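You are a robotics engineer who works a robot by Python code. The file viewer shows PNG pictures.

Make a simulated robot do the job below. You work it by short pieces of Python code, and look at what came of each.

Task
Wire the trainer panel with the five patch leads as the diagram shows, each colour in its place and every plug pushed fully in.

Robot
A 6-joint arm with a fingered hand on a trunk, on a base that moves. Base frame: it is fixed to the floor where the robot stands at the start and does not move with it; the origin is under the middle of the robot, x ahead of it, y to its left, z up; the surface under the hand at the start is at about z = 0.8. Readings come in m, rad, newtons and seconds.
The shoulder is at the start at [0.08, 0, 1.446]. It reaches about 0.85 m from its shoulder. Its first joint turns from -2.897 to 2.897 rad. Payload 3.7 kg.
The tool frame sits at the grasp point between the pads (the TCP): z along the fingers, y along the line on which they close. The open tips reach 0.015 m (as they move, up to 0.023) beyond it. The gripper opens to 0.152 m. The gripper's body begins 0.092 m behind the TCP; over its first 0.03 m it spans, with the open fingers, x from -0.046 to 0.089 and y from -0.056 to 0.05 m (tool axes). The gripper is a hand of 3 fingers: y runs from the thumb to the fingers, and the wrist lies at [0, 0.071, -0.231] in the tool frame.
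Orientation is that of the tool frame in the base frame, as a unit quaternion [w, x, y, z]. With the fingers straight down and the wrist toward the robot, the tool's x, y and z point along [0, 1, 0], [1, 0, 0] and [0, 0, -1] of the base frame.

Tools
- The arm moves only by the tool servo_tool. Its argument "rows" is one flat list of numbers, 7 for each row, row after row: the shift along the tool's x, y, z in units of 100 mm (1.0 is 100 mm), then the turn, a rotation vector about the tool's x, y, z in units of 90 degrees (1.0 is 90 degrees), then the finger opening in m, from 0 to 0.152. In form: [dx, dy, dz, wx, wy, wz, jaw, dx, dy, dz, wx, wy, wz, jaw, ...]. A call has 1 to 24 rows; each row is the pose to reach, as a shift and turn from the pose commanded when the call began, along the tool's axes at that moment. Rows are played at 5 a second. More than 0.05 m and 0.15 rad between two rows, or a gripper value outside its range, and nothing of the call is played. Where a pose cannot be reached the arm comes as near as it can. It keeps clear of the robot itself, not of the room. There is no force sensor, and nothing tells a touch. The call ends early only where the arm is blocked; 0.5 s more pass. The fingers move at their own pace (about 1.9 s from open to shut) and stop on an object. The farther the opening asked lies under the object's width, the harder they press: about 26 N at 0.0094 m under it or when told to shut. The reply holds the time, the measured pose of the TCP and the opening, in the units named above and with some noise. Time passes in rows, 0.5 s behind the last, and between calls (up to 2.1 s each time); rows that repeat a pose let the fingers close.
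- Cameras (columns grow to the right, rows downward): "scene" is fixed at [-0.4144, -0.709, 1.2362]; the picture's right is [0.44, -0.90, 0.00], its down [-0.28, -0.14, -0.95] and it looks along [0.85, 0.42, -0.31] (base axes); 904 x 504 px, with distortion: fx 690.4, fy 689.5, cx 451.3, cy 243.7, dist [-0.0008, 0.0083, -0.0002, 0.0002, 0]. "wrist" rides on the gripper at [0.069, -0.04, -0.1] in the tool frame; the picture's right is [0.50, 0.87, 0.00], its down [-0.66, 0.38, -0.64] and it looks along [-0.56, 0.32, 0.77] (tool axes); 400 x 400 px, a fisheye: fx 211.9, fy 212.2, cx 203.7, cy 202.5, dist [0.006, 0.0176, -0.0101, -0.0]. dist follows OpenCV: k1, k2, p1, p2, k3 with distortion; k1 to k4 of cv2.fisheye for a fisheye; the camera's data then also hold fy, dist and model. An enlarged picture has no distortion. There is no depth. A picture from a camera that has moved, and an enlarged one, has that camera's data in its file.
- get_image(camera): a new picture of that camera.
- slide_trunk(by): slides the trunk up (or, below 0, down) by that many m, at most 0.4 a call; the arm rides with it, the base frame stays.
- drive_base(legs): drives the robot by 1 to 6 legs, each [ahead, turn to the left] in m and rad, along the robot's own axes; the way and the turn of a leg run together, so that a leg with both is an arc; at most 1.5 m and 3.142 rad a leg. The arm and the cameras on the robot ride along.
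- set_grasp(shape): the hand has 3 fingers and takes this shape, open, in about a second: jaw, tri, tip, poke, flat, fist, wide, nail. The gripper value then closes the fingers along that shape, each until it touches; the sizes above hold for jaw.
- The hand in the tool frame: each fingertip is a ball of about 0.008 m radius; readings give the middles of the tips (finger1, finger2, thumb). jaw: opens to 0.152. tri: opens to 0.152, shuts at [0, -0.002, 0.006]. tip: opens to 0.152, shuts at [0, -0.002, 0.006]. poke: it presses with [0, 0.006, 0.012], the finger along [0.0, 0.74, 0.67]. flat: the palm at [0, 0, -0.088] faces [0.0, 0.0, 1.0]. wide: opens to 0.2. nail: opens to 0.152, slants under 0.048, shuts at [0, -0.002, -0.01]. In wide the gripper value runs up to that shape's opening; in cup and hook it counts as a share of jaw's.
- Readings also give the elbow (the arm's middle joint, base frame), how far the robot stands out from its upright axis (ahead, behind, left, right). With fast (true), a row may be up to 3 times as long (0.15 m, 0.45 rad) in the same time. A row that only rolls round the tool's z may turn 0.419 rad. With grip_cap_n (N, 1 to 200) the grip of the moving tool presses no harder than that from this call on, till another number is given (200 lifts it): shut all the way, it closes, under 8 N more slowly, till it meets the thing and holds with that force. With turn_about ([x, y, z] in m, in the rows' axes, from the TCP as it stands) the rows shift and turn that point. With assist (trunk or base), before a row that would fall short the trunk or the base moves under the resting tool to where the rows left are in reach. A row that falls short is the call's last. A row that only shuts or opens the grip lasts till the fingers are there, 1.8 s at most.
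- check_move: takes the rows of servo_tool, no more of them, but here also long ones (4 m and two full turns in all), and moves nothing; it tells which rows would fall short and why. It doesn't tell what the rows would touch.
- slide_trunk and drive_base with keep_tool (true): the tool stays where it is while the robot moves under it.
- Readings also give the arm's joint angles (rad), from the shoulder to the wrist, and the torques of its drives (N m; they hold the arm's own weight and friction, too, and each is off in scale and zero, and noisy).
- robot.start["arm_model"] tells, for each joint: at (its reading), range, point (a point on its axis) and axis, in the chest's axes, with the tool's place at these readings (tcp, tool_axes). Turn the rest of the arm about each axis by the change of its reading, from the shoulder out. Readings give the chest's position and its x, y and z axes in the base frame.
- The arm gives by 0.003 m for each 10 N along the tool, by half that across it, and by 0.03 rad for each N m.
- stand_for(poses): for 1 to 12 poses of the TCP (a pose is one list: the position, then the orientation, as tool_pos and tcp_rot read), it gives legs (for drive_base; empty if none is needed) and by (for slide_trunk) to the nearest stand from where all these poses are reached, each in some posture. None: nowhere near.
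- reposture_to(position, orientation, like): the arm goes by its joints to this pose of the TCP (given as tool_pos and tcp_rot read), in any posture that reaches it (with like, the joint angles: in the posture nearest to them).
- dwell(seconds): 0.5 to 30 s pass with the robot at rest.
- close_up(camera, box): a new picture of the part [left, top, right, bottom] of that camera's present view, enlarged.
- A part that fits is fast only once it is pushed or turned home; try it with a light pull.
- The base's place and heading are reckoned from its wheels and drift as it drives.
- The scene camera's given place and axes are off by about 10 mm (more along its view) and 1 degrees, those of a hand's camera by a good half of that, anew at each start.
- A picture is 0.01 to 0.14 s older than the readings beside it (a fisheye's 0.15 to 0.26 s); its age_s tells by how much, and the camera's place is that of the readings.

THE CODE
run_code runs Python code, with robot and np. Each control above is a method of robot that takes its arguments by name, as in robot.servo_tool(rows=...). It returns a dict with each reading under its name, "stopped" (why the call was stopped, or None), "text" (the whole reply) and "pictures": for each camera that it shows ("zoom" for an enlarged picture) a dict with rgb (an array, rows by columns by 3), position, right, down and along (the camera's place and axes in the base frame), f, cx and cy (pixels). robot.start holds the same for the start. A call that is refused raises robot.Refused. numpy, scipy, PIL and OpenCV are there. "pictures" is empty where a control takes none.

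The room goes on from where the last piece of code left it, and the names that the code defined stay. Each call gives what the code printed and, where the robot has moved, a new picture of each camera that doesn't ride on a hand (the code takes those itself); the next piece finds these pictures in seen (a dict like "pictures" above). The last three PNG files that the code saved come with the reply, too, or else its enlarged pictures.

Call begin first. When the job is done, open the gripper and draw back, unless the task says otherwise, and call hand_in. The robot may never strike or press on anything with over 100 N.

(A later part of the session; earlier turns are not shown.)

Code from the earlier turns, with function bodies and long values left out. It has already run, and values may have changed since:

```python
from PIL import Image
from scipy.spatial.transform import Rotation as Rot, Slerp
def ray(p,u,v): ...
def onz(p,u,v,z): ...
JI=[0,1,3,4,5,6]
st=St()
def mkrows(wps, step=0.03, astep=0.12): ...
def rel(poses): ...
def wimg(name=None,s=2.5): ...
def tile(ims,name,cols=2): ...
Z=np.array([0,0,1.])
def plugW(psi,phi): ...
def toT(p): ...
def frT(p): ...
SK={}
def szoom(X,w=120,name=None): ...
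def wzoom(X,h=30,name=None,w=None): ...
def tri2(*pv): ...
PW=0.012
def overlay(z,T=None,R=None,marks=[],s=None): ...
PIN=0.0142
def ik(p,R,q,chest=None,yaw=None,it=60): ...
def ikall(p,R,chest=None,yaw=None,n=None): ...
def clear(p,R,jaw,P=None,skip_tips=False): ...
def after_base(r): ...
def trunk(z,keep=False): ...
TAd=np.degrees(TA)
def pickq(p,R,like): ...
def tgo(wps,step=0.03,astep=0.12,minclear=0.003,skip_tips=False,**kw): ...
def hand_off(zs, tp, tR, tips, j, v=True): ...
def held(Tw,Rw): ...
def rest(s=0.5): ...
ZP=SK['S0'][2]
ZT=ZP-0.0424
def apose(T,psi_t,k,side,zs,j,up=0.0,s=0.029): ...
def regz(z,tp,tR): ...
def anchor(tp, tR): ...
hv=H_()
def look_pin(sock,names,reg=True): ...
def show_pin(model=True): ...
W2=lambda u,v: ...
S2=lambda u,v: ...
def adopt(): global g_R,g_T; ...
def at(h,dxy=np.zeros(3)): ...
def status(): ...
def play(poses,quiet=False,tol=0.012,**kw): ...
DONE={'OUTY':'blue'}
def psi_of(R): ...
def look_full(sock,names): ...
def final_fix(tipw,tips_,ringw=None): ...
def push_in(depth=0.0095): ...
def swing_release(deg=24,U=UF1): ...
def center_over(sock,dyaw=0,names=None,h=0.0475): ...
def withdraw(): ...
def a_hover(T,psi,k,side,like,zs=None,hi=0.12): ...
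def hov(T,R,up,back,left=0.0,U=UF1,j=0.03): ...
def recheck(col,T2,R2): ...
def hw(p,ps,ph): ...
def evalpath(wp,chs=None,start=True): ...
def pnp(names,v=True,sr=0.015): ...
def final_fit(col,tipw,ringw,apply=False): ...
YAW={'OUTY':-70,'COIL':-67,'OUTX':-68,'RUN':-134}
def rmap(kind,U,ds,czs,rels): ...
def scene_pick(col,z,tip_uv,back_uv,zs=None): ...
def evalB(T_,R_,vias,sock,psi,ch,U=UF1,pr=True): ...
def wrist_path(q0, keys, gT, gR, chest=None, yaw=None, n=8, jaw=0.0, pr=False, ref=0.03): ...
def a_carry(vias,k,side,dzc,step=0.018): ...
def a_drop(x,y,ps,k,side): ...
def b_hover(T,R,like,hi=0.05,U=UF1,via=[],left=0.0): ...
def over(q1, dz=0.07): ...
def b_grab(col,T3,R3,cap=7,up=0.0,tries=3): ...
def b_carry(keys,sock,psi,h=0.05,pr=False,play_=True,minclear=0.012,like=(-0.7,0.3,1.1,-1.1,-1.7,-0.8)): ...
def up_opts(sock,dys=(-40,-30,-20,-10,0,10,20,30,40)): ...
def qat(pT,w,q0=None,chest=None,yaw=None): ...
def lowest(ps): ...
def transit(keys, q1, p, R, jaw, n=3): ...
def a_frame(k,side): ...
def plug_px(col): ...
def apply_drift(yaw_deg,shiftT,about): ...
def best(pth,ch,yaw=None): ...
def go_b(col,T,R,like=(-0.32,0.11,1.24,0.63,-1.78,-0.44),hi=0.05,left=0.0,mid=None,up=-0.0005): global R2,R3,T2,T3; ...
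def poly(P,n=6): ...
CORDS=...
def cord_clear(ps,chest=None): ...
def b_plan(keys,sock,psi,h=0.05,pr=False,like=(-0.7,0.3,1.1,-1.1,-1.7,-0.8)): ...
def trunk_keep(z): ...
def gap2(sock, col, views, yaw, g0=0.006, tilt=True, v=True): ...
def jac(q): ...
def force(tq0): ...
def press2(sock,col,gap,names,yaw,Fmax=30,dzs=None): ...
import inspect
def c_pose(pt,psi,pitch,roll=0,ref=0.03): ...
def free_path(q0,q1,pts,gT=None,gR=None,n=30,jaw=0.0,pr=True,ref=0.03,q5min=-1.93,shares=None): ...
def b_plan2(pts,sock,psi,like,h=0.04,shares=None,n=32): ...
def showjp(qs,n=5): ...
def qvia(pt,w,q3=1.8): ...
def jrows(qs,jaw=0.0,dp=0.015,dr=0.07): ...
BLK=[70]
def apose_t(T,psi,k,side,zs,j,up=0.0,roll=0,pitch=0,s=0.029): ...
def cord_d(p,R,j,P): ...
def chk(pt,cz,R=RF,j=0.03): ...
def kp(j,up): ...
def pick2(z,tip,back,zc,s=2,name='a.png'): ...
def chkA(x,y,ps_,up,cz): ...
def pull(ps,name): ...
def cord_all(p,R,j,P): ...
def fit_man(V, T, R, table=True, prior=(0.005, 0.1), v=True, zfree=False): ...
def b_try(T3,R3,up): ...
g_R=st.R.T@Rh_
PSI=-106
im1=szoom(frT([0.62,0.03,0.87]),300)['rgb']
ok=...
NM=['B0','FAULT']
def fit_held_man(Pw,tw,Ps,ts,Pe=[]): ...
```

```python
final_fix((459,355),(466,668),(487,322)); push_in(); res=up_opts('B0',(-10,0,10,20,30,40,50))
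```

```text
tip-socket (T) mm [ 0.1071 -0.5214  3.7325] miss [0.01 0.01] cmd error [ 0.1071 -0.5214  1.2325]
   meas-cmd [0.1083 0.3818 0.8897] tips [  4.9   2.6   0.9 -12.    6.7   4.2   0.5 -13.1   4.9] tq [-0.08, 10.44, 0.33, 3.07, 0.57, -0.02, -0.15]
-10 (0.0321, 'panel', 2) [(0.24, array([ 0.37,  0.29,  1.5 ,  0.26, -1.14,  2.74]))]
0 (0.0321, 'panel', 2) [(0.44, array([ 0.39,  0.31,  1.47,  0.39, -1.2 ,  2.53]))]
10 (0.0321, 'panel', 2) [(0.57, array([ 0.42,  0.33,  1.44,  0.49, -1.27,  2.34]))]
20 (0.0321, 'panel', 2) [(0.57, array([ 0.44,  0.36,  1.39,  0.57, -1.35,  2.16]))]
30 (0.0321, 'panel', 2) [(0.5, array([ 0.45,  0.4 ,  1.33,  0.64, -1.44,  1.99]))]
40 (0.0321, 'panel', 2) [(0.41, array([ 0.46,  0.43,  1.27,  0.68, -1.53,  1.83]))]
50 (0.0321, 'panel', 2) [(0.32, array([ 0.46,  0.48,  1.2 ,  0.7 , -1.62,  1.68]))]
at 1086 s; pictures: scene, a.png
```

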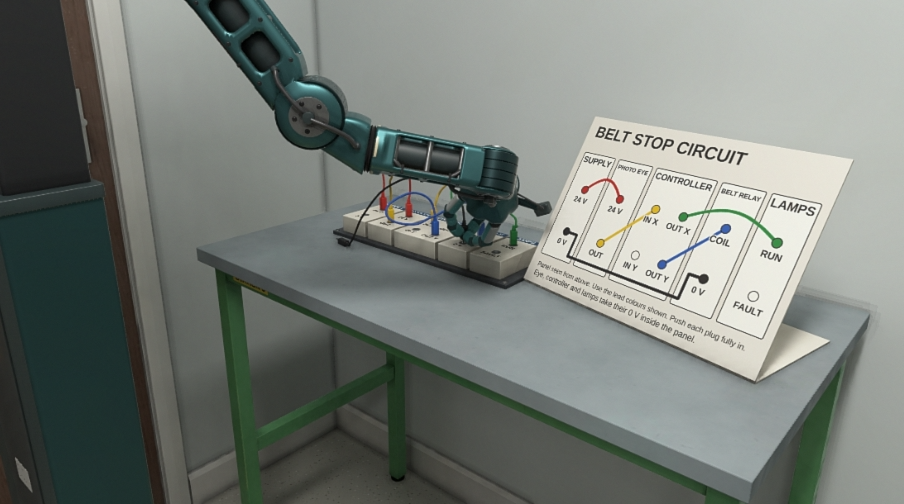

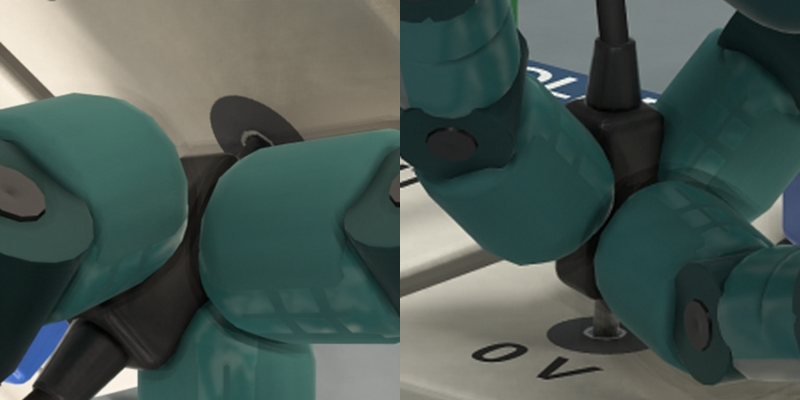

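```python
def views_of(sock,names,yaw,gap):
    rest(); r_=pnp(names) if names else None
    if r_ is not None and np.linalg.norm(r_[0]-st.p)<0.006: anchor(*r_)
    zw=regz(wzoom(SK[sock]+Z*0.018,40),st.p,st.R); zs=szoom(SK[sock]+Z*0.022,70); R=plugW(yaw+TAd,90); T=SK[sock]+Z*(gap-PIN)
    Image.fromarray(overlay(zw,T,R,s=2)).save('a.png'); Image.fromarray(overlay(zs,T,R,s=2)[:,454:1354]).save('b.png'); wimg('c.png',2); return zw,zs,T,R
if swing_release(24):
    ok=center_over('B0',20,None); zw,zs,T_,R_=views_of('B0',['FAULT'],-106,0.006)
```

```text
trace: err 0.0000 marg 0.62 dq 0.06 clear (0.0052, 'panel', 0) qend [ 0.58  0.34  1.36  0.75 -1.23  2.39]
t 1088.8 pos(T) [ 0.6698 -0.0618  0.8701] err mm [ 1.1767  2.6782 -0.0652] w 0.0156 q [ 0.58  0.33  1.37  0.75 -1.23  2.39]
trace: err 0.0001 marg 0.57 dq 0.02 clear (0.0089, 'panel', 0) qend [ 0.44  0.37  1.46  0.57 -1.42  2.2 ]
t 1094.1 pos(T) [ 0.6736 -0.0517  0.8886] err mm [-0.527   1.192  -0.7954] w 0.03 q [ 0.44  0.36  1.47  0.56 -1.41  2.21]
pnp ['FAULT'] rot(T) deg [-0.0086 -0.0172  0.0079] cam shift [ 0.8202 -0.5118 -0.2249] rms mrad 0.01 tcp true-cmd (T) [-0.1476 -0.2751 -0.5219]
anchor shift(T) mm [-0.1476 -0.2751 -0.5219] deg [ 0.0725 -0.1295 -0.0048]
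at 1095 s; pictures: scene, a.png, b.png, c.png
```

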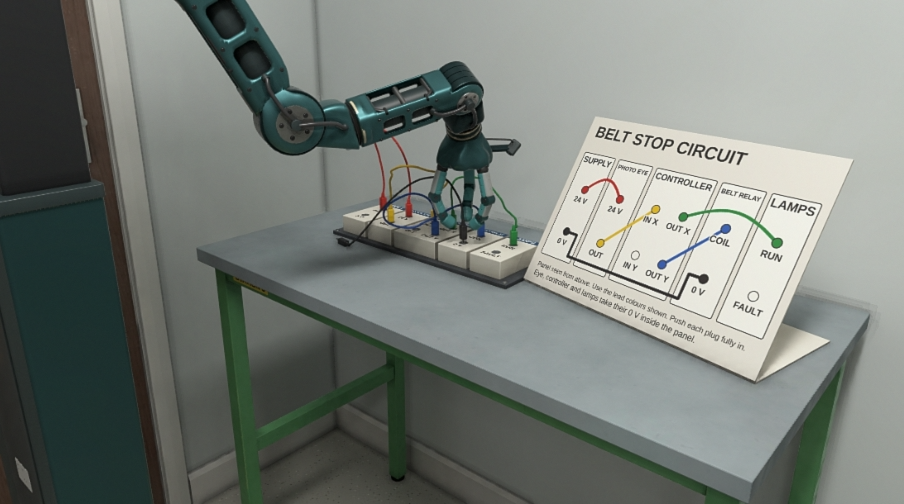

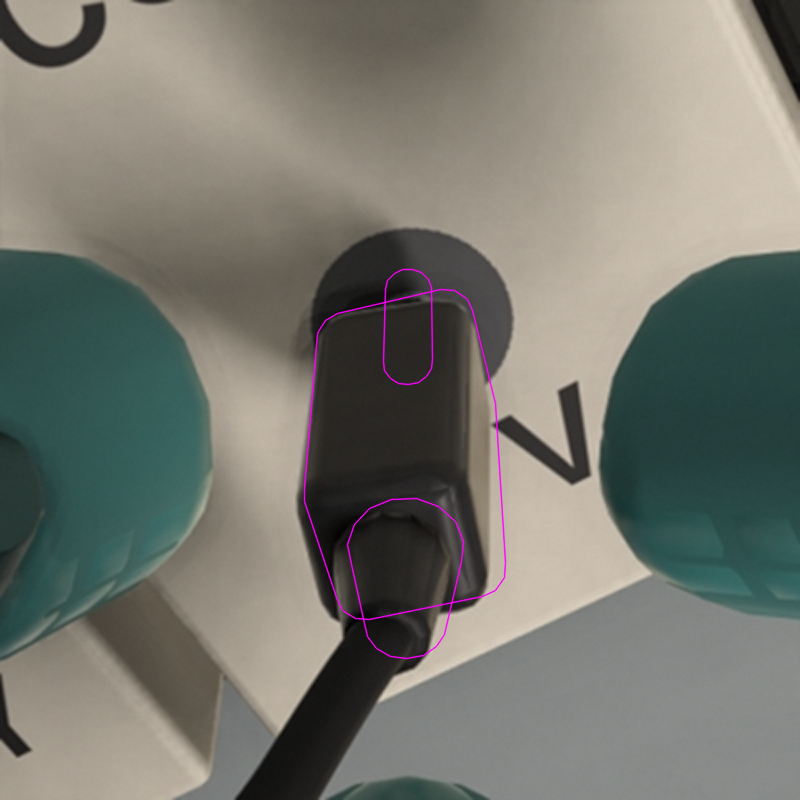

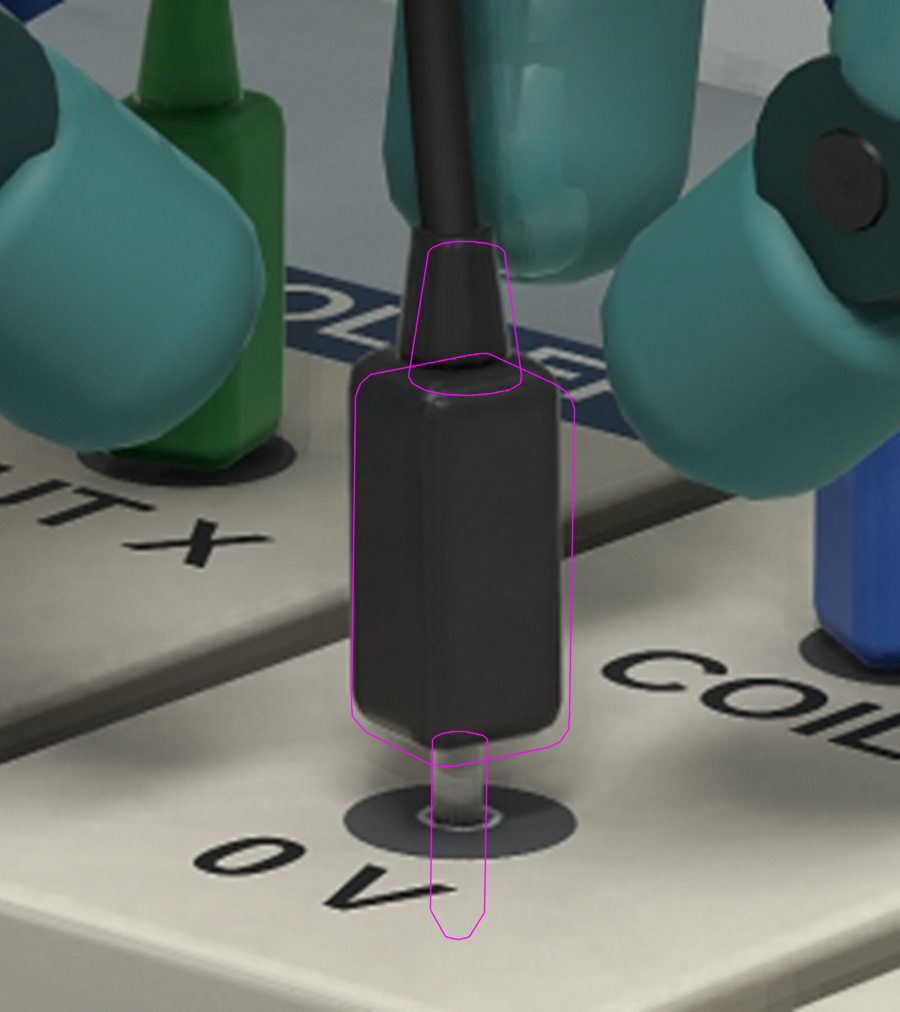

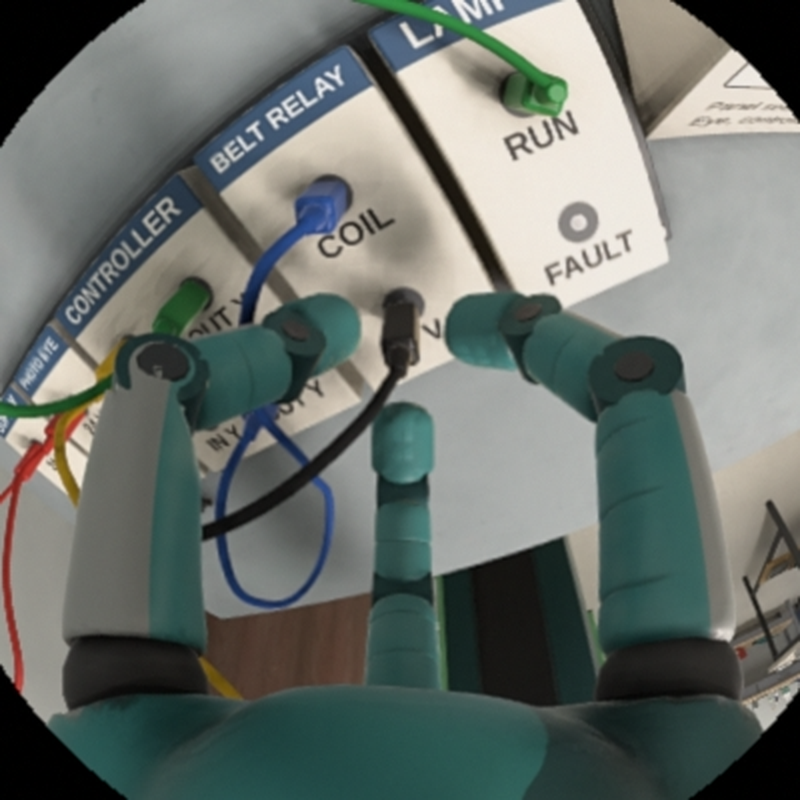

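```python
BLK[0]=58
g=press2('B0','black',0.007,['FAULT'],-112,Fmax=30); print(g)
zs=szoom(SK['B0']+Z*0.02,70); Image.fromarray(overlay(zs,SK['B0']+Z*(0.0007-PIN),plugW(-112+TAd,90),s=2)[:,454:1354]).save('b.png')
```

```text
pnp ['FAULT'] rot(T) deg [-0.0049 -0.0124  0.0052] cam shift [ 0.5785 -0.3005 -0.1693] rms mrad 0.01 tcp true-cmd (T) [ 0.1682  1.2907 -0.2936]
anchor shift(T) mm [ 0.1682  1.2907 -0.2936] deg [-0.0502  0.0553 -0.0212]
tips [ 6.8  3.3  6.9 -8.5  5.1  5.9 -0.8 -9.2  5.7]
  cmd 3.0 down 1.6 side [ 0.2 -0.5] F [-3.2 -0.7  5.5]
  cmd 7.0 down 1.9 side [ 0.6 -1.1] F [-1.4 -1.2  7. ]
  cmd 11.0 down 7.4 side [-1.3 -2.4] F [-0.7 -2.1  7.6]
  cmd 15.0 down 7.8 side [-1.  -1.9] F [-3.3 -3.5 13.9]
  cmd 19.0 down 6.5 side [ 0.2 -1.3] F [-6.3 -6.1 18.3]
  cmd 23.0 down 7.0 side [ 0.6 -1.4] F [-5.2 -7.2 23.1]
  cmd 27.0 down 7.6 side [-0.   0.2] F [-6.7 -6.1 28.9]
pnp ['FAULT'] rot(T) deg [-0.0133 -0.0038  0.0065] cam shift [ 0.227  -0.6725  0.0686] rms mrad 0.01 tcp true-cmd (T) [-0.3397 -0.0111  0.6211]
B0 black gap -0.91 yaw -120 top leans (T) deg [0.6 1.2] n [36, 42] rms 0.19
-0.0009113493554295909
at 1108 s; pictures: scene, a.png, b.png
```

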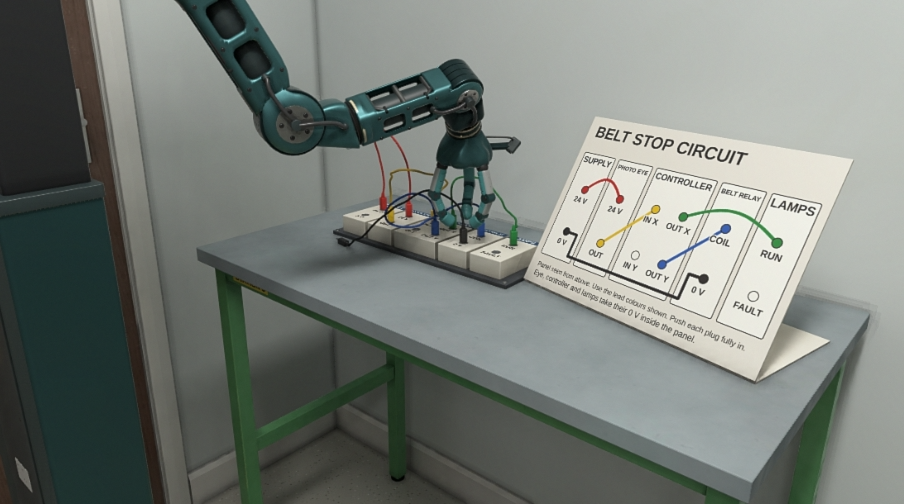

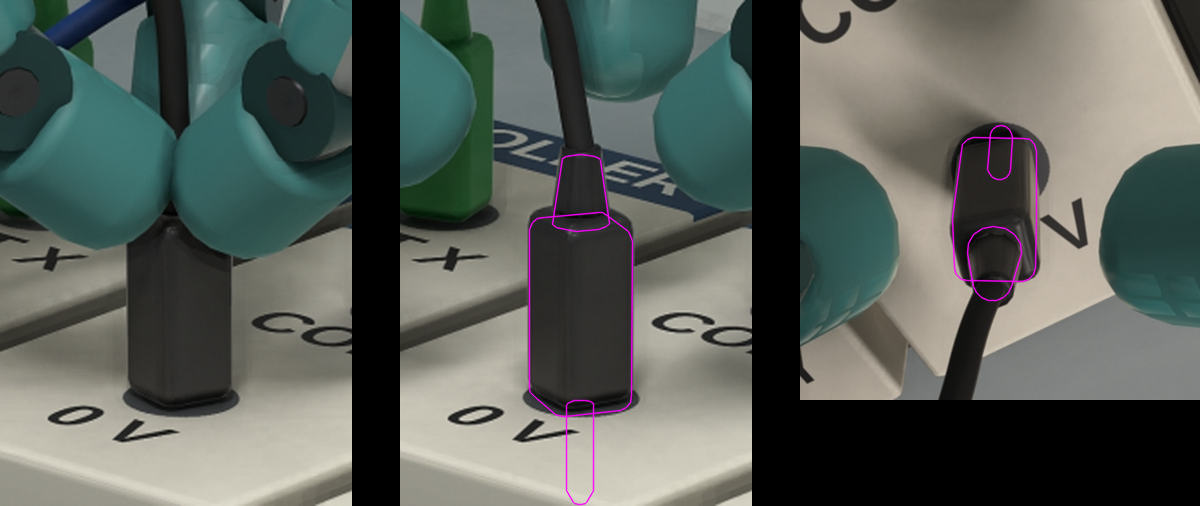

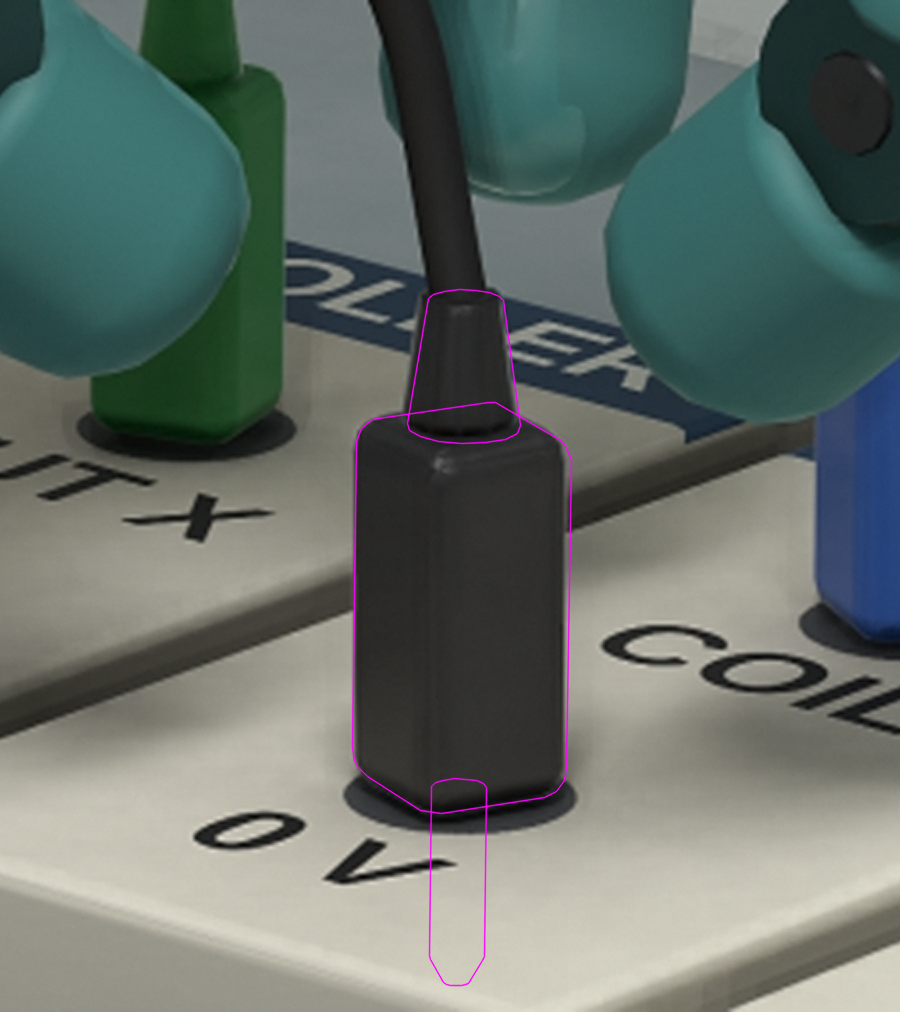

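```python
DONE['B0']='black'; YAW['B0']=-112
ok=tgo([(st.p+Z*0.012,st.R,0.042),(st.p+Z*0.035+frT([-0.008,-0.015,0]),st.R,0.042),(st.p+Z*0.10+frT([-0.04,-0.04,0]),st.R,0.042)],step=0.01)
rest(); szoom(frT([0.64,0.08,0.88]),300,'a.png'); wimg('b.png',2); z=szoom(frT([0.595,0.205,0.812]),70,'c.png')
```

```text
trace: err 0.0002 marg 0.21 dq 0.03 clear (0.0412, 'panel', 0) qend [ 0.57  0.42  1.8   0.63 -1.8   2.32]
t 1111.1 pos(T) [ 0.6335 -0.0912  0.9924] err mm [-0.447   1.7825  0.2046] w 0.0427 q [ 0.57  0.42  1.8   0.63 -1.8   2.32]
at 1112 s; pictures: scene, a.png, b.png, c.png
```

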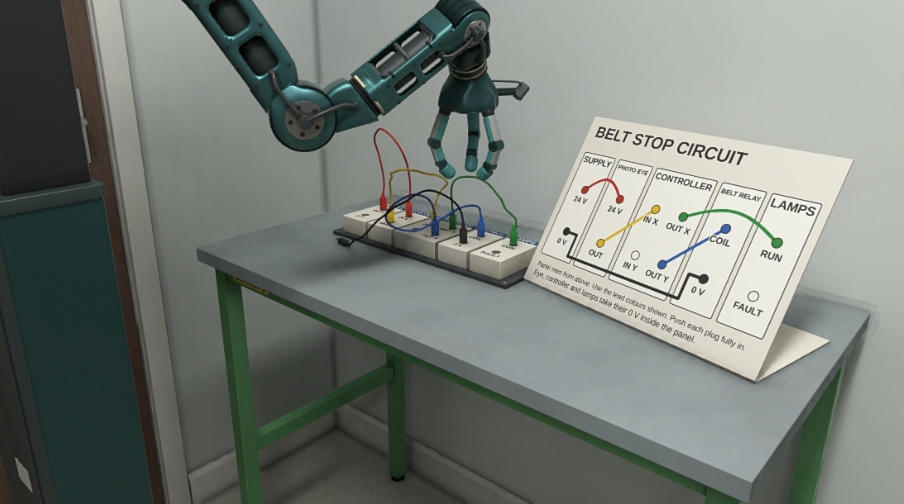

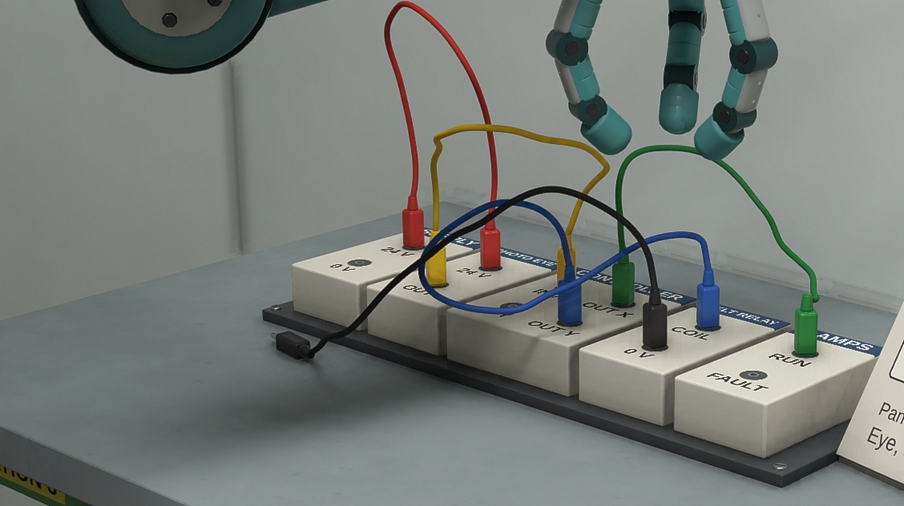

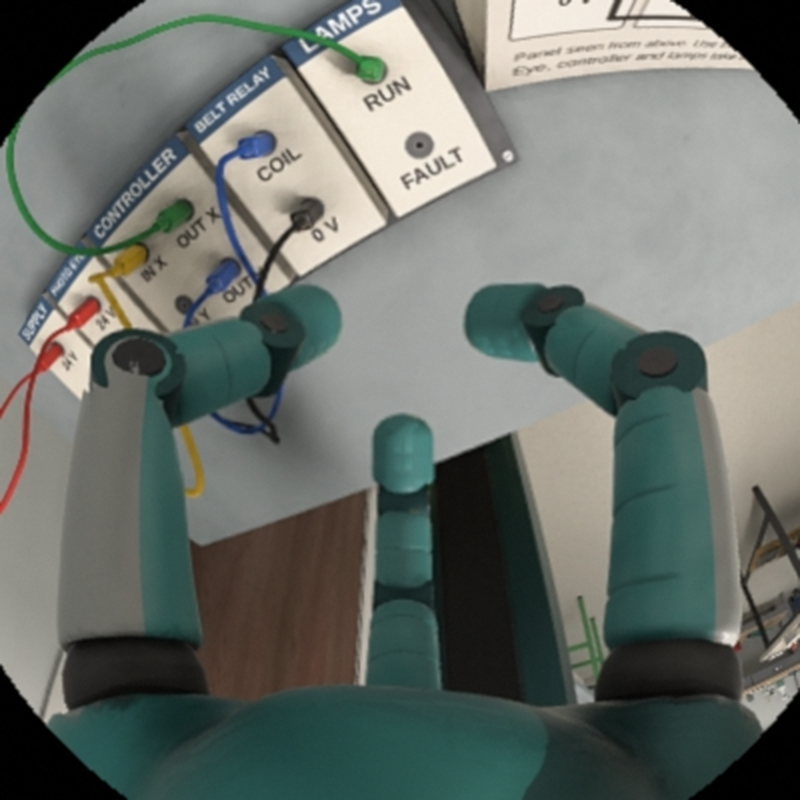

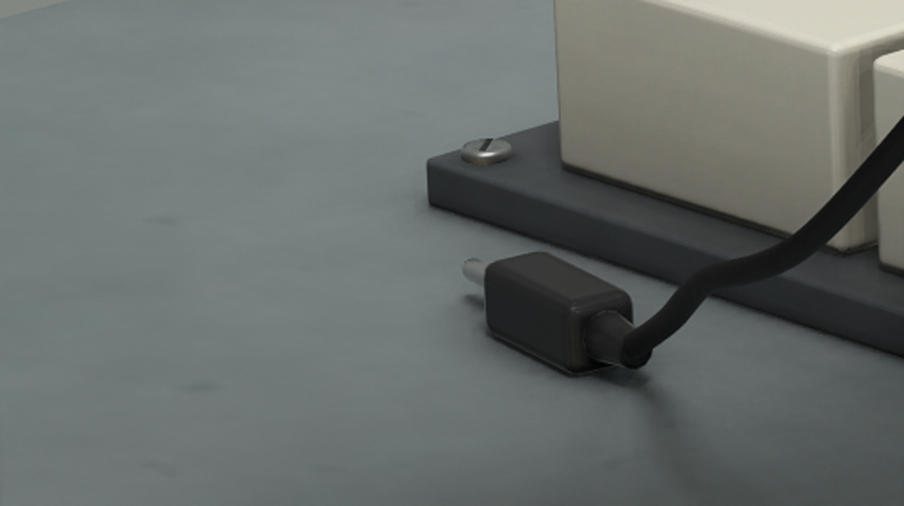

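```python
Tk2,Rk2=pick2(z,(470,266),(638,351),ZT+PW/2,s=1,name='b.png'); pg=psi_of(Rk2)
trunk(1.46); after_base(robot.drive_base(legs=[[0.05,0]],keep_tool=True)); st.jaw=0.042; print(st.q[JI])
k,side=0,1
p,R,j=apose(Tk2,pg,k,side,ZT,0.032,0.05); print([np.round(s,2) for s in ikall(p,R)],[np.round(s,2) for s in ikall(*apose(Tk2,pg,k,side,ZT,0.032,0.0)[:2])])
CORDS['black']=poly([(0.674,-0.053,0.84),(0.674,-0.053,0.885),(0.665,-0.03,0.925),(0.64,0.02,0.945),(0.62,0.08,0.91),(0.605,0.14,0.85),(0.595,0.175,0.81)])
q1=pickq(p,R,(-0.5,0.3,1.3,-0.7,-1.6,-1.4))
ps=transit([((0.56,-0.02,1.05),(0.55,-1.8,1.6)),((0.53,0.12,1.0),(0.0,-1.85,0.0)),((0.55,0.21,0.93),(-0.55,-1.8,-1.1))],q1,p,R,0.032)
if ps: cord_clear(ps); print(len(ps))
```

```text
length 49.5 (model 49.4) tip(T) [0.6051 0.2156 0.8055] psi 80.1
base(T) [0.1558 0.0953 0.    ] yaw_t -0.8 chest z 1.4572 tcp(T) [ 0.6331 -0.0918  1.0602] stopped None
base(T) [0.2058 0.0953 0.    ] yaw_t -0.8 chest z 1.4556 tcp(T) [ 0.6318 -0.0925  1.062 ] stopped None
[ 0.648  0.319  1.979  0.681 -1.901  2.325]
[array([-0.51,  0.11,  1.51, -0.7 , -1.7 , -1.49])] [array([-0.51,  0.14,  1.27, -0.69, -1.54, -1.36])]
trace: err 0.0001 marg 0.04 dq 0.14 clear (0.0107, 'panel', 6) qend [-0.51  0.11  1.51 -0.7  -1.7  -1.49]
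rows 52 lowest points [[0.6, -0.07, 1.04], [0.55, -0.04, 1.03], [0.56, 0.03, 1.02], [0.54, 0.07, 1.0], [0.53, 0.1, 0.98], [0.52, 0.13, 0.96], [0.53, 0.15, 0.94], [0.55, 0.18, 0.92], [0.56, 0.2, 0.87]]
at 1115 s; pictures: scene, b.png
```

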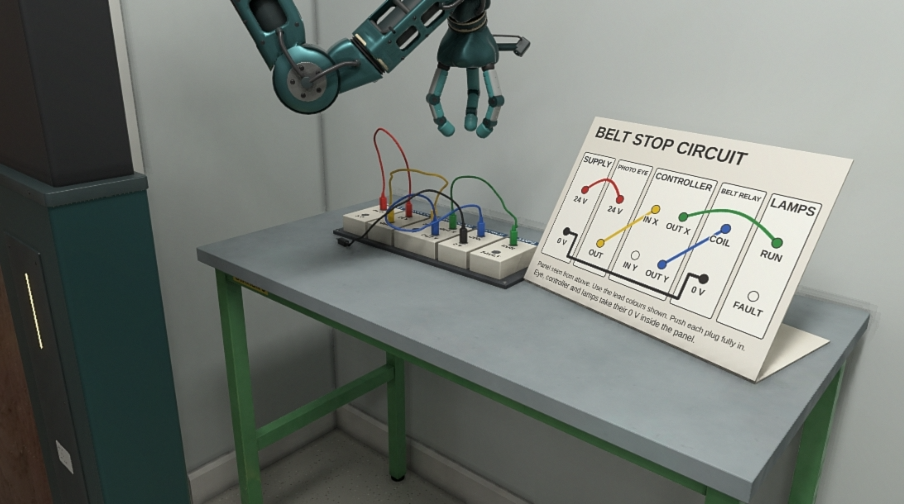

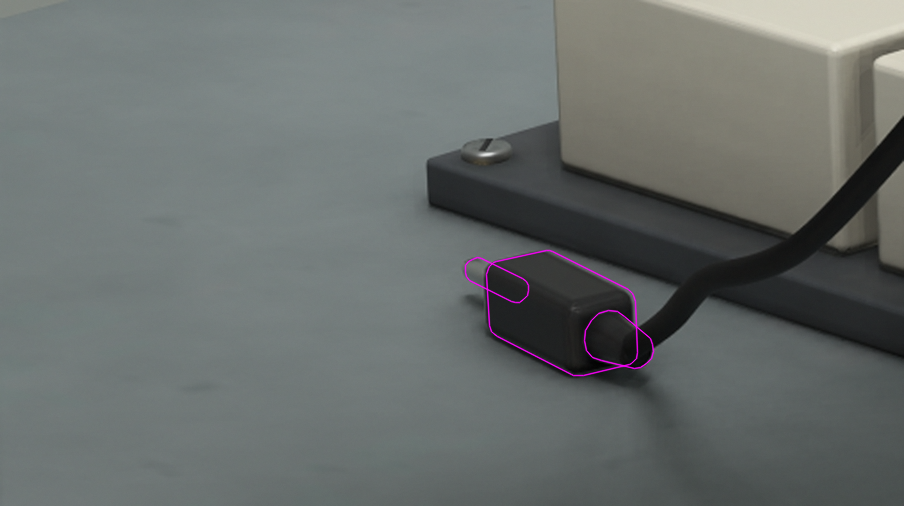

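```python
a=onz(z,429,203,ZT); print('plate corner',toT(a))
for h in (0.006,0.008,0.01): print(h,toT(onz(z,428,162,ZT+h)),'module',toT(onz(z,563,164,ZT+h)),toT(onz(z,833,251,ZT+h)))
print('module top',toT(onz(z,833,48,ZP)))
s_=inspect.getsource(clear).replace("'panel':boxd(T,*PANEL)","'panel':boxd(T,[0.643,-0.177,0.7],PANEL[1]),'plate':boxd(T,[0.631,-0.19,0.7],[0.79,0.262,ZT+0.009])")
clear_old=clear; exec(s_)
ps=transit([((0.56,-0.02,1.05),(0.55,-1.8,1.6)),((0.53,0.12,1.0),(0.0,-1.85,0.0)),((0.55,0.21,0.93),(-0.55,-1.8,-1.1))],q1,p,R,0.032)
if ps: cord_clear(ps); print(len(ps)); print(robot.check_move(rows=rel(ps[:24]))['text'])
```

```text
plate corner [0.632  0.2584 0.7995]
0.006 [0.6337 0.2602 0.8055] module [0.6474 0.2438 0.8055] [0.6473 0.1804 0.8055]
0.008 [0.6298 0.2554 0.8075] module [0.6435 0.239  0.8075] [0.6434 0.1759 0.8075]
0.01 [0.626  0.2505 0.8095] module [0.6396 0.2342 0.8095] [0.6395 0.1714 0.8095]
module top [0.64   0.1704 0.8419]
trace: err 0.0001 marg 0.04 dq 0.14 clear (0.0208, 'panel', 6) qend [-0.51  0.11  1.51 -0.7  -1.7  -1.49]
rows 52 lowest points [[0.6, -0.07, 1.04], [0.55, -0.04, 1.03], [0.56, 0.03, 1.02], [0.54, 0.07, 1.0], [0.53, 0.1, 0.98], [0.52, 0.13, 0.96], [0.53, 0.15, 0.94], [0.55, 0.18, 0.92], [0.56, 0.2, 0.87]]
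   red (0.074, 'row', 50, 'sphere', 18, [0.72, 0.22, 0.99])
   blue (0.077, 'row', 51, 'sphere', 19, [0.56, 0.04, 0.91])
   green (0.157, 'row', 51, 'sphere', 15, [0.73, 0.02, 0.9])
   yellow (0.046, 'row', 51, 'sphere', 15, [0.67, 0.13, 0.9])
   black (0.018, 'row', 51, 'sphere', 12, [0.6, 0.15, 0.84])
52
would fall short: row 17, 18, 19, 20, 21, 22, 23, 24 (row 17: the arm would meet the robot's body; short by 0.005 m and 0.07 rad; no clear posture reaches the last pose from here; it does with the base -0.1 m ahead and 0.0 to the left; it does with the tool turned by [-0.122, 0.122, -0.192] rad about the base axes; with assist the robot looks for a place from which the rows are in reach)
fingertips at the last pose, as now bent (base frame): [[0.565, -0.052, 1.022], [0.538, -0.093, 1.013], [0.529, -0.051, 0.986]]
at 1115 s; pictures: scene
```

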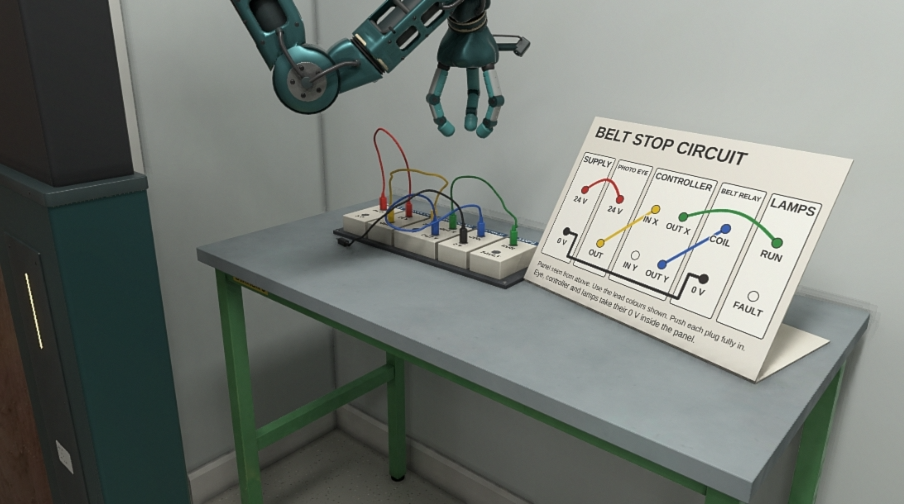

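```python
ps=transit([((0.62,-0.02,1.06),(0.55,-1.9,1.6)),((0.60,0.12,1.03),(0.0,-1.92,0.0)),((0.58,0.215,0.95),(-0.6,-1.85,-1.1))],q1,p,R,0.032)
if ps:
    cord_clear(ps); print(len(ps)); print(robot.check_move(rows=rel(ps[:24]))['text'])
    q=st.q[JI]; Qs=[]
    for pp,RR,jj in ps: q=ik(pp,RR,q)[0]; Qs.append(q)
    print(np.round(np.array(Qs)[::5],2))
```

```text
trace: err 0.0001 marg 0.09 dq 0.13 clear (0.0208, 'panel', 6) qend [-0.51  0.11  1.51 -0.7  -1.7  -1.49]
rows 52 lowest points [[0.61, -0.07, 1.04], [0.6, -0.04, 1.04], [0.62, 0.03, 1.03], [0.61, 0.07, 1.02], [0.58, 0.1, 1.0], [0.57, 0.12, 0.99], [0.58, 0.15, 0.96], [0.58, 0.18, 0.94], [0.57, 0.2, 0.88]]
   red (0.074, 'row', 50, 'sphere', 18, [0.72, 0.22, 0.99])
   blue (0.077, 'row', 51, 'sphere', 19, [0.56, 0.04, 0.91])
   green (0.147, 'row', 10, 'sphere', 12, [0.74, 0.03, 0.94])
   yellow (0.046, 'row', 51, 'sphere', 15, [0.67, 0.13, 0.9])
   black (0.018, 'row', 51, 'sphere', 12, [0.6, 0.15, 0.84])
52
every row is in reach
fingertips at the last pose, as now bent (base frame): [[0.629, -0.067, 1.047], [0.603, -0.109, 1.039], [0.596, -0.068, 1.009]]
[[ 0.62  0.28  2.04  0.67 -1.9   2.24]
 [ 0.48  0.09  2.27  0.59 -1.9   1.84]
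 [ 0.32 -0.06  2.39  0.48 -1.9   1.4 ]
 [ 0.17 -0.18  2.43  0.34 -1.91  0.98]
 [ 0.07 -0.24  2.43  0.22 -1.91  0.64]
 [-0.04 -0.28  2.43  0.08 -1.92  0.22]
 [-0.17 -0.28  2.38 -0.1  -1.91 -0.18]
 [-0.32 -0.25  2.29 -0.29 -1.89 -0.53]
 [-0.45 -0.2   2.19 -0.45 -1.87 -0.83]
 [-0.57 -0.09  1.96 -0.62 -1.81 -1.19]
 [-0.51  0.11  1.51 -0.7  -1.7  -1.49]]
at 1115 s; pictures: scene
```

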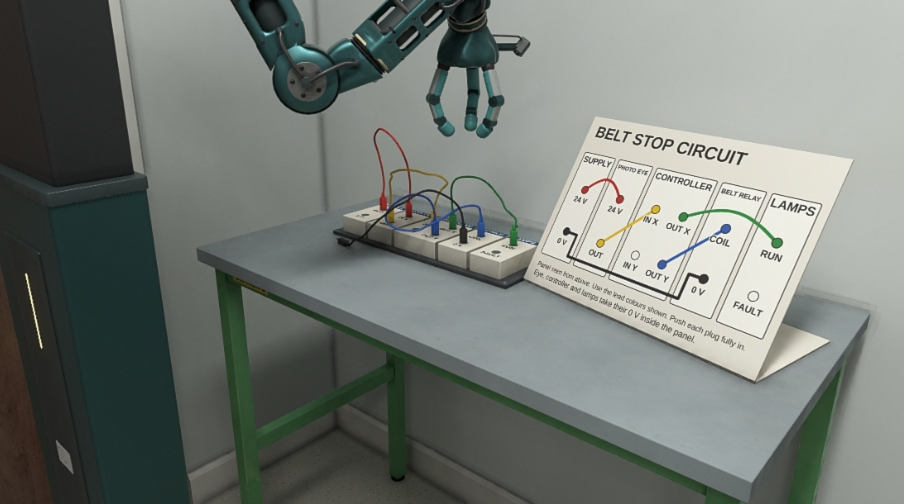

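```python
ok=play(ps[:22]); t_=robot.check_move(rows=rel(ps[22:46]))['text']; print(t_)
if ok and t_.startswith('every') and play(ps[22:36]):
    rest(); wtop=regz(wzoom(frT([0.62,0.08,0.88]),120),st.p,st.R); Image.fromarray(overlay(wtop)).save('c.png'); stop_=szoom(frT([0.62,0.08,0.88]),200,'b.png')
    if play(ps[36:]):
        rest(); zw=regz(wzoom(Tk2-Rk2[:,0]*0.025,55),st.p,st.R); Image.fromarray(overlay(zw,Tk2,Rk2)).save('a.png')
```

```text
t 1119.8 pos(T) [0.6085 0.0737 1.0382] err mm [ 1.0647  0.9753 -2.3824] w 0.0325 q [ 0.04 -0.26  2.43  0.18 -1.91  0.54]
every row is in reach
fingertips at the last pose, as now bent (base frame): [[0.603, 0.056, 0.918], [0.642, 0.048, 0.931], [0.618, 0.016, 0.918]]
t 1123.0 pos(T) [0.59   0.1664 0.992 ] err mm [-0.4246  0.4483  0.6673] w 0.0325 q [-0.32 -0.26  2.29 -0.3  -1.88 -0.53]
t 1127.1 pos(T) [0.6046 0.186  0.8657] err mm [ 0.4319 -0.445   0.2046] w 0.0325 q [-0.51  0.11  1.5  -0.7  -1.7  -1.48]
at 1128 s; pictures: scene, c.png, b.png, a.png
```

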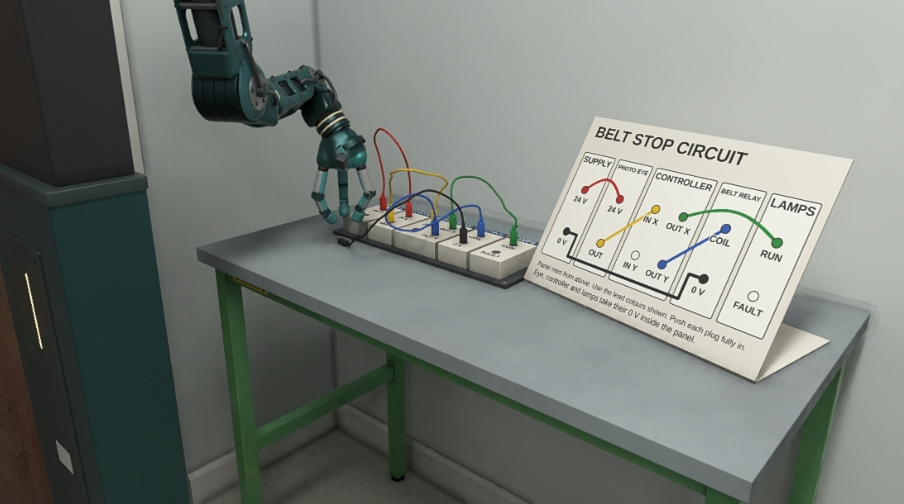

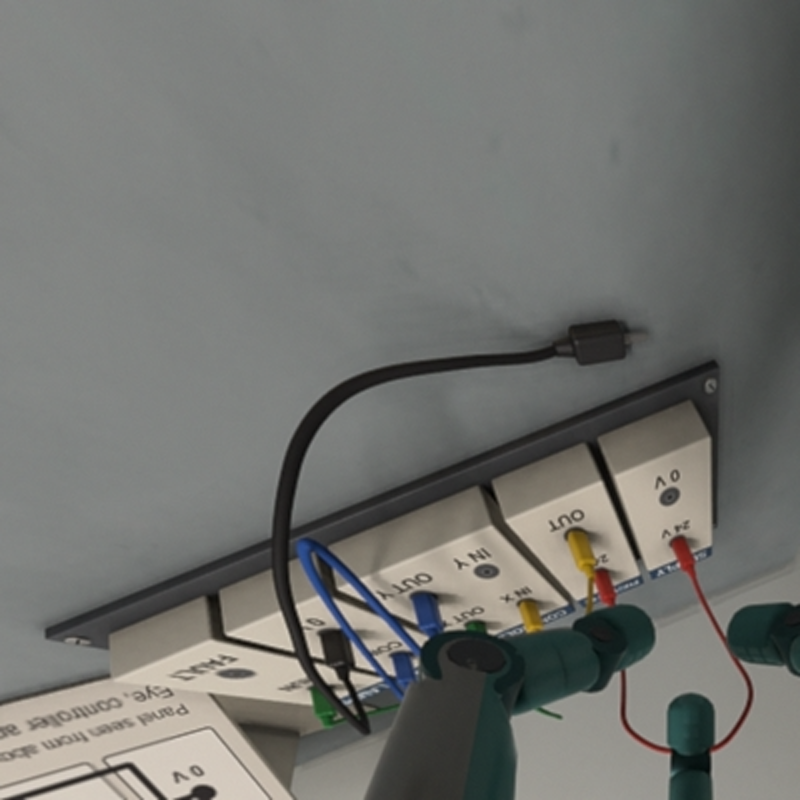

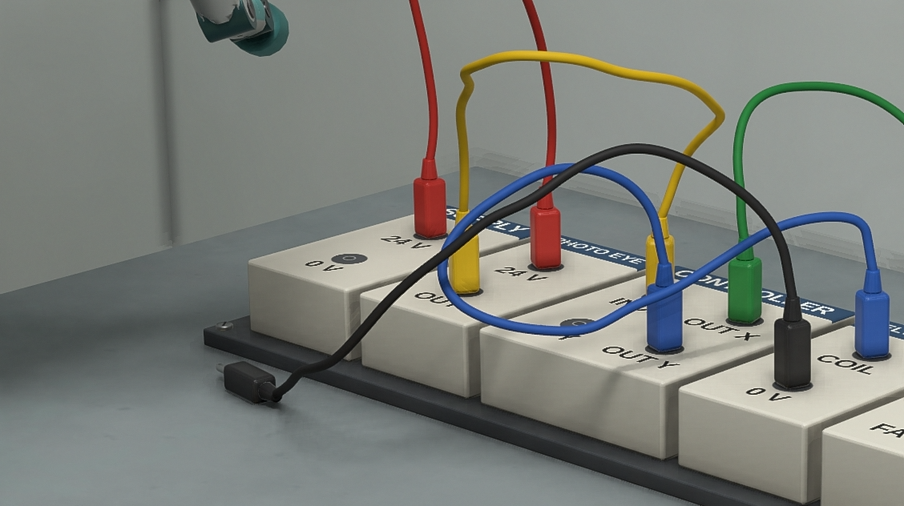

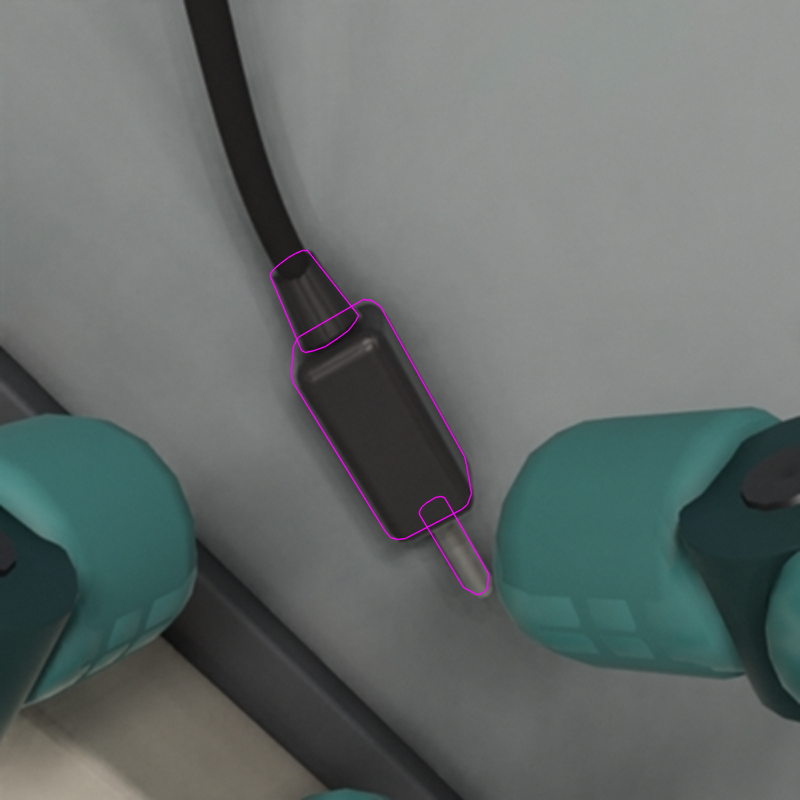

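```python
def trace3(zA,PA,sA,zB,PB,sB):
    def dense(P,n=20): P=np.array(P,float); return np.vstack([P[i]+(P[i+1]-P[i])*t for i in range(len(P)-1) for t in np.linspace(0,1,n,endpoint=False)])
    DB=dense(PB); RB=[ray(zB,*(p/sB)) for p in DB]; out=[]
    for p in PA:
        o,d=ray(zA,*(np.array(p)/sA)); e=np.array([(o-ob)@np.cross(d,db)/np.linalg.norm(np.cross(d,db)) for ob,db in RB])
        c=[i for i in range(len(e)-1) if e[i]*e[i+1]<=0]; r=[]
        for i in c:
            X,m=tri2((zA,)+tuple(np.array(p)/sA),(zB,)+tuple(DB[i]/sB)); r.append(np.round(toT(X),3).tolist())
        print(p,r)
bkW=[(555,350),(500,359),(440,366),(390,374),(350,387),(320,412),(297,450),(284,500),(281,560),(290,620),(315,675),(345,715),(366,730)]
bkS=[(270,396),(277,393),(298,375),(330,360),(360,332),(395,292),(430,262),(470,232),(510,210),(550,185),(590,160),(635,149),(680,158),(730,185),(770,222),(790,270),(793,297)]
trace3(wtop,bkW,2,stop_,bkS,1); print()
blS=[(665,265),(650,205),(610,175),(565,167),(510,185),(465,220),(443,265),(455,300),(500,323),(560,332),(620,315),(680,282),(740,245),(790,222),(840,217),(866,235),(871,270)]
trace3(wtop,[(400,700),(370,665),(335,620),(310,575),(305,547),(330,555),(370,600),(420,655)],2,stop_,blS,1)
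```

```text
(555, 350) [[0.597, 0.168, 0.807]]
(500, 359) [[0.584, 0.143, 0.821]]
(440, 366) [[0.573, 0.121, 0.833]]
(390, 374) [[0.566, 0.104, 0.841]]
(350, 387) [[0.561, 0.092, 0.848]]
(320, 412) [[0.56, 0.08, 0.857]]
(297, 450) [[0.561, 0.069, 0.868]]
(284, 500) [[0.564, 0.057, 0.881]]
(281, 560) [[0.571, 0.044, 0.896]]
(290, 620) [[0.583, 0.029, 0.91]]
(315, 675) [[0.601, 0.014, 0.923]]
(345, 715) [[0.621, 0.003, 0.935], [0.667, -0.047, 0.908]]
(366, 730) [[0.645, -0.014, 0.934], [0.649, -0.018, 0.932]]

(400, 700) [[0.691, -0.031, 0.899], [0.718, -0.055, 0.885]]
(370, 665) [[0.648, -0.007, 0.894], [0.61, 0.03, 0.923], [0.66, -0.017, 0.886]]
(335, 620) [[0.59, 0.039, 0.911], [0.631, -0.004, 0.872]]
(310, 575) [[0.581, 0.043, 0.897], [0.606, 0.015, 0.866]]
(305, 547) [[0.581, 0.042, 0.882], [0.587, 0.036, 0.875]]
(330, 555) [[0.585, 0.048, 0.886], [0.601, 0.032, 0.867]]
(370, 600) [[0.595, 0.05, 0.903], [0.636, 0.014, 0.864]]
(420, 655) [[0.666, 0.01, 0.889], [0.624, 0.043, 0.918], [0.68, -0.001, 0.879]]
at 1128 s; pictures: none, as the robot has not moved
```

```python
CORDS['blue']=poly([(0.674,0.015,0.84),(0.674,0.015,0.88),(0.655,0.025,0.915),(0.615,0.04,0.92),(0.59,0.044,0.905),(0.581,0.042,0.882),(0.605,0.02,0.866),(0.65,-0.007,0.885),(0.69,-0.035,0.905),(0.72,-0.05,0.90),(0.7246,-0.0525,0.84)])
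if tgo([apose(Tk2,pg,k,side,ZT,0.03,0.012)],step=0.01):
    rest(); status(); zh=szoom(st.p-Z*0.005,100); off,d=hand_off([zh],st.p,st.R,st.tips,st.r['width']); print(toT(off)*1000)
    Image.fromarray(overlay(zh,Tk2,Rk2,marks=[st.p+off+st.R@t for t in st.tips])).save('b.png')
    zw=regz(wzoom(Tk2-Rk2[:,0]*0.025,55),st.p,st.R); Image.fromarray(overlay(zw,Tk2-off,Rk2)).save('a.png')
```

```text
trace: err 0.0000 marg 0.34 dq 0.05 clear (0.0069, 'panel', 7) qend [-0.52  0.12  1.33 -0.69 -1.58 -1.38]
t 1128.8 pos(T) [0.6053 0.1875 0.8268] err mm [ 1.5233  0.7628 -0.6954] w 0.0302 q [-0.51  0.13  1.32 -0.69 -1.58 -1.38]
   meas-cmd [ 1.4255  0.4621 -0.2954] tips [ 19.4  11.2   5.3 -20.4  11.2   6.3  -0.2 -23.1   6.4] tq [0.07, 7.57, 0.15, 3.81, -0.7, -0.05, -0.11]
hand off right/up mm [-0.161  -1.5234] n 122 rms 0.37
[-0.424 -0.259 -1.449]
at 1129 s; pictures: scene, b.png, a.png
```

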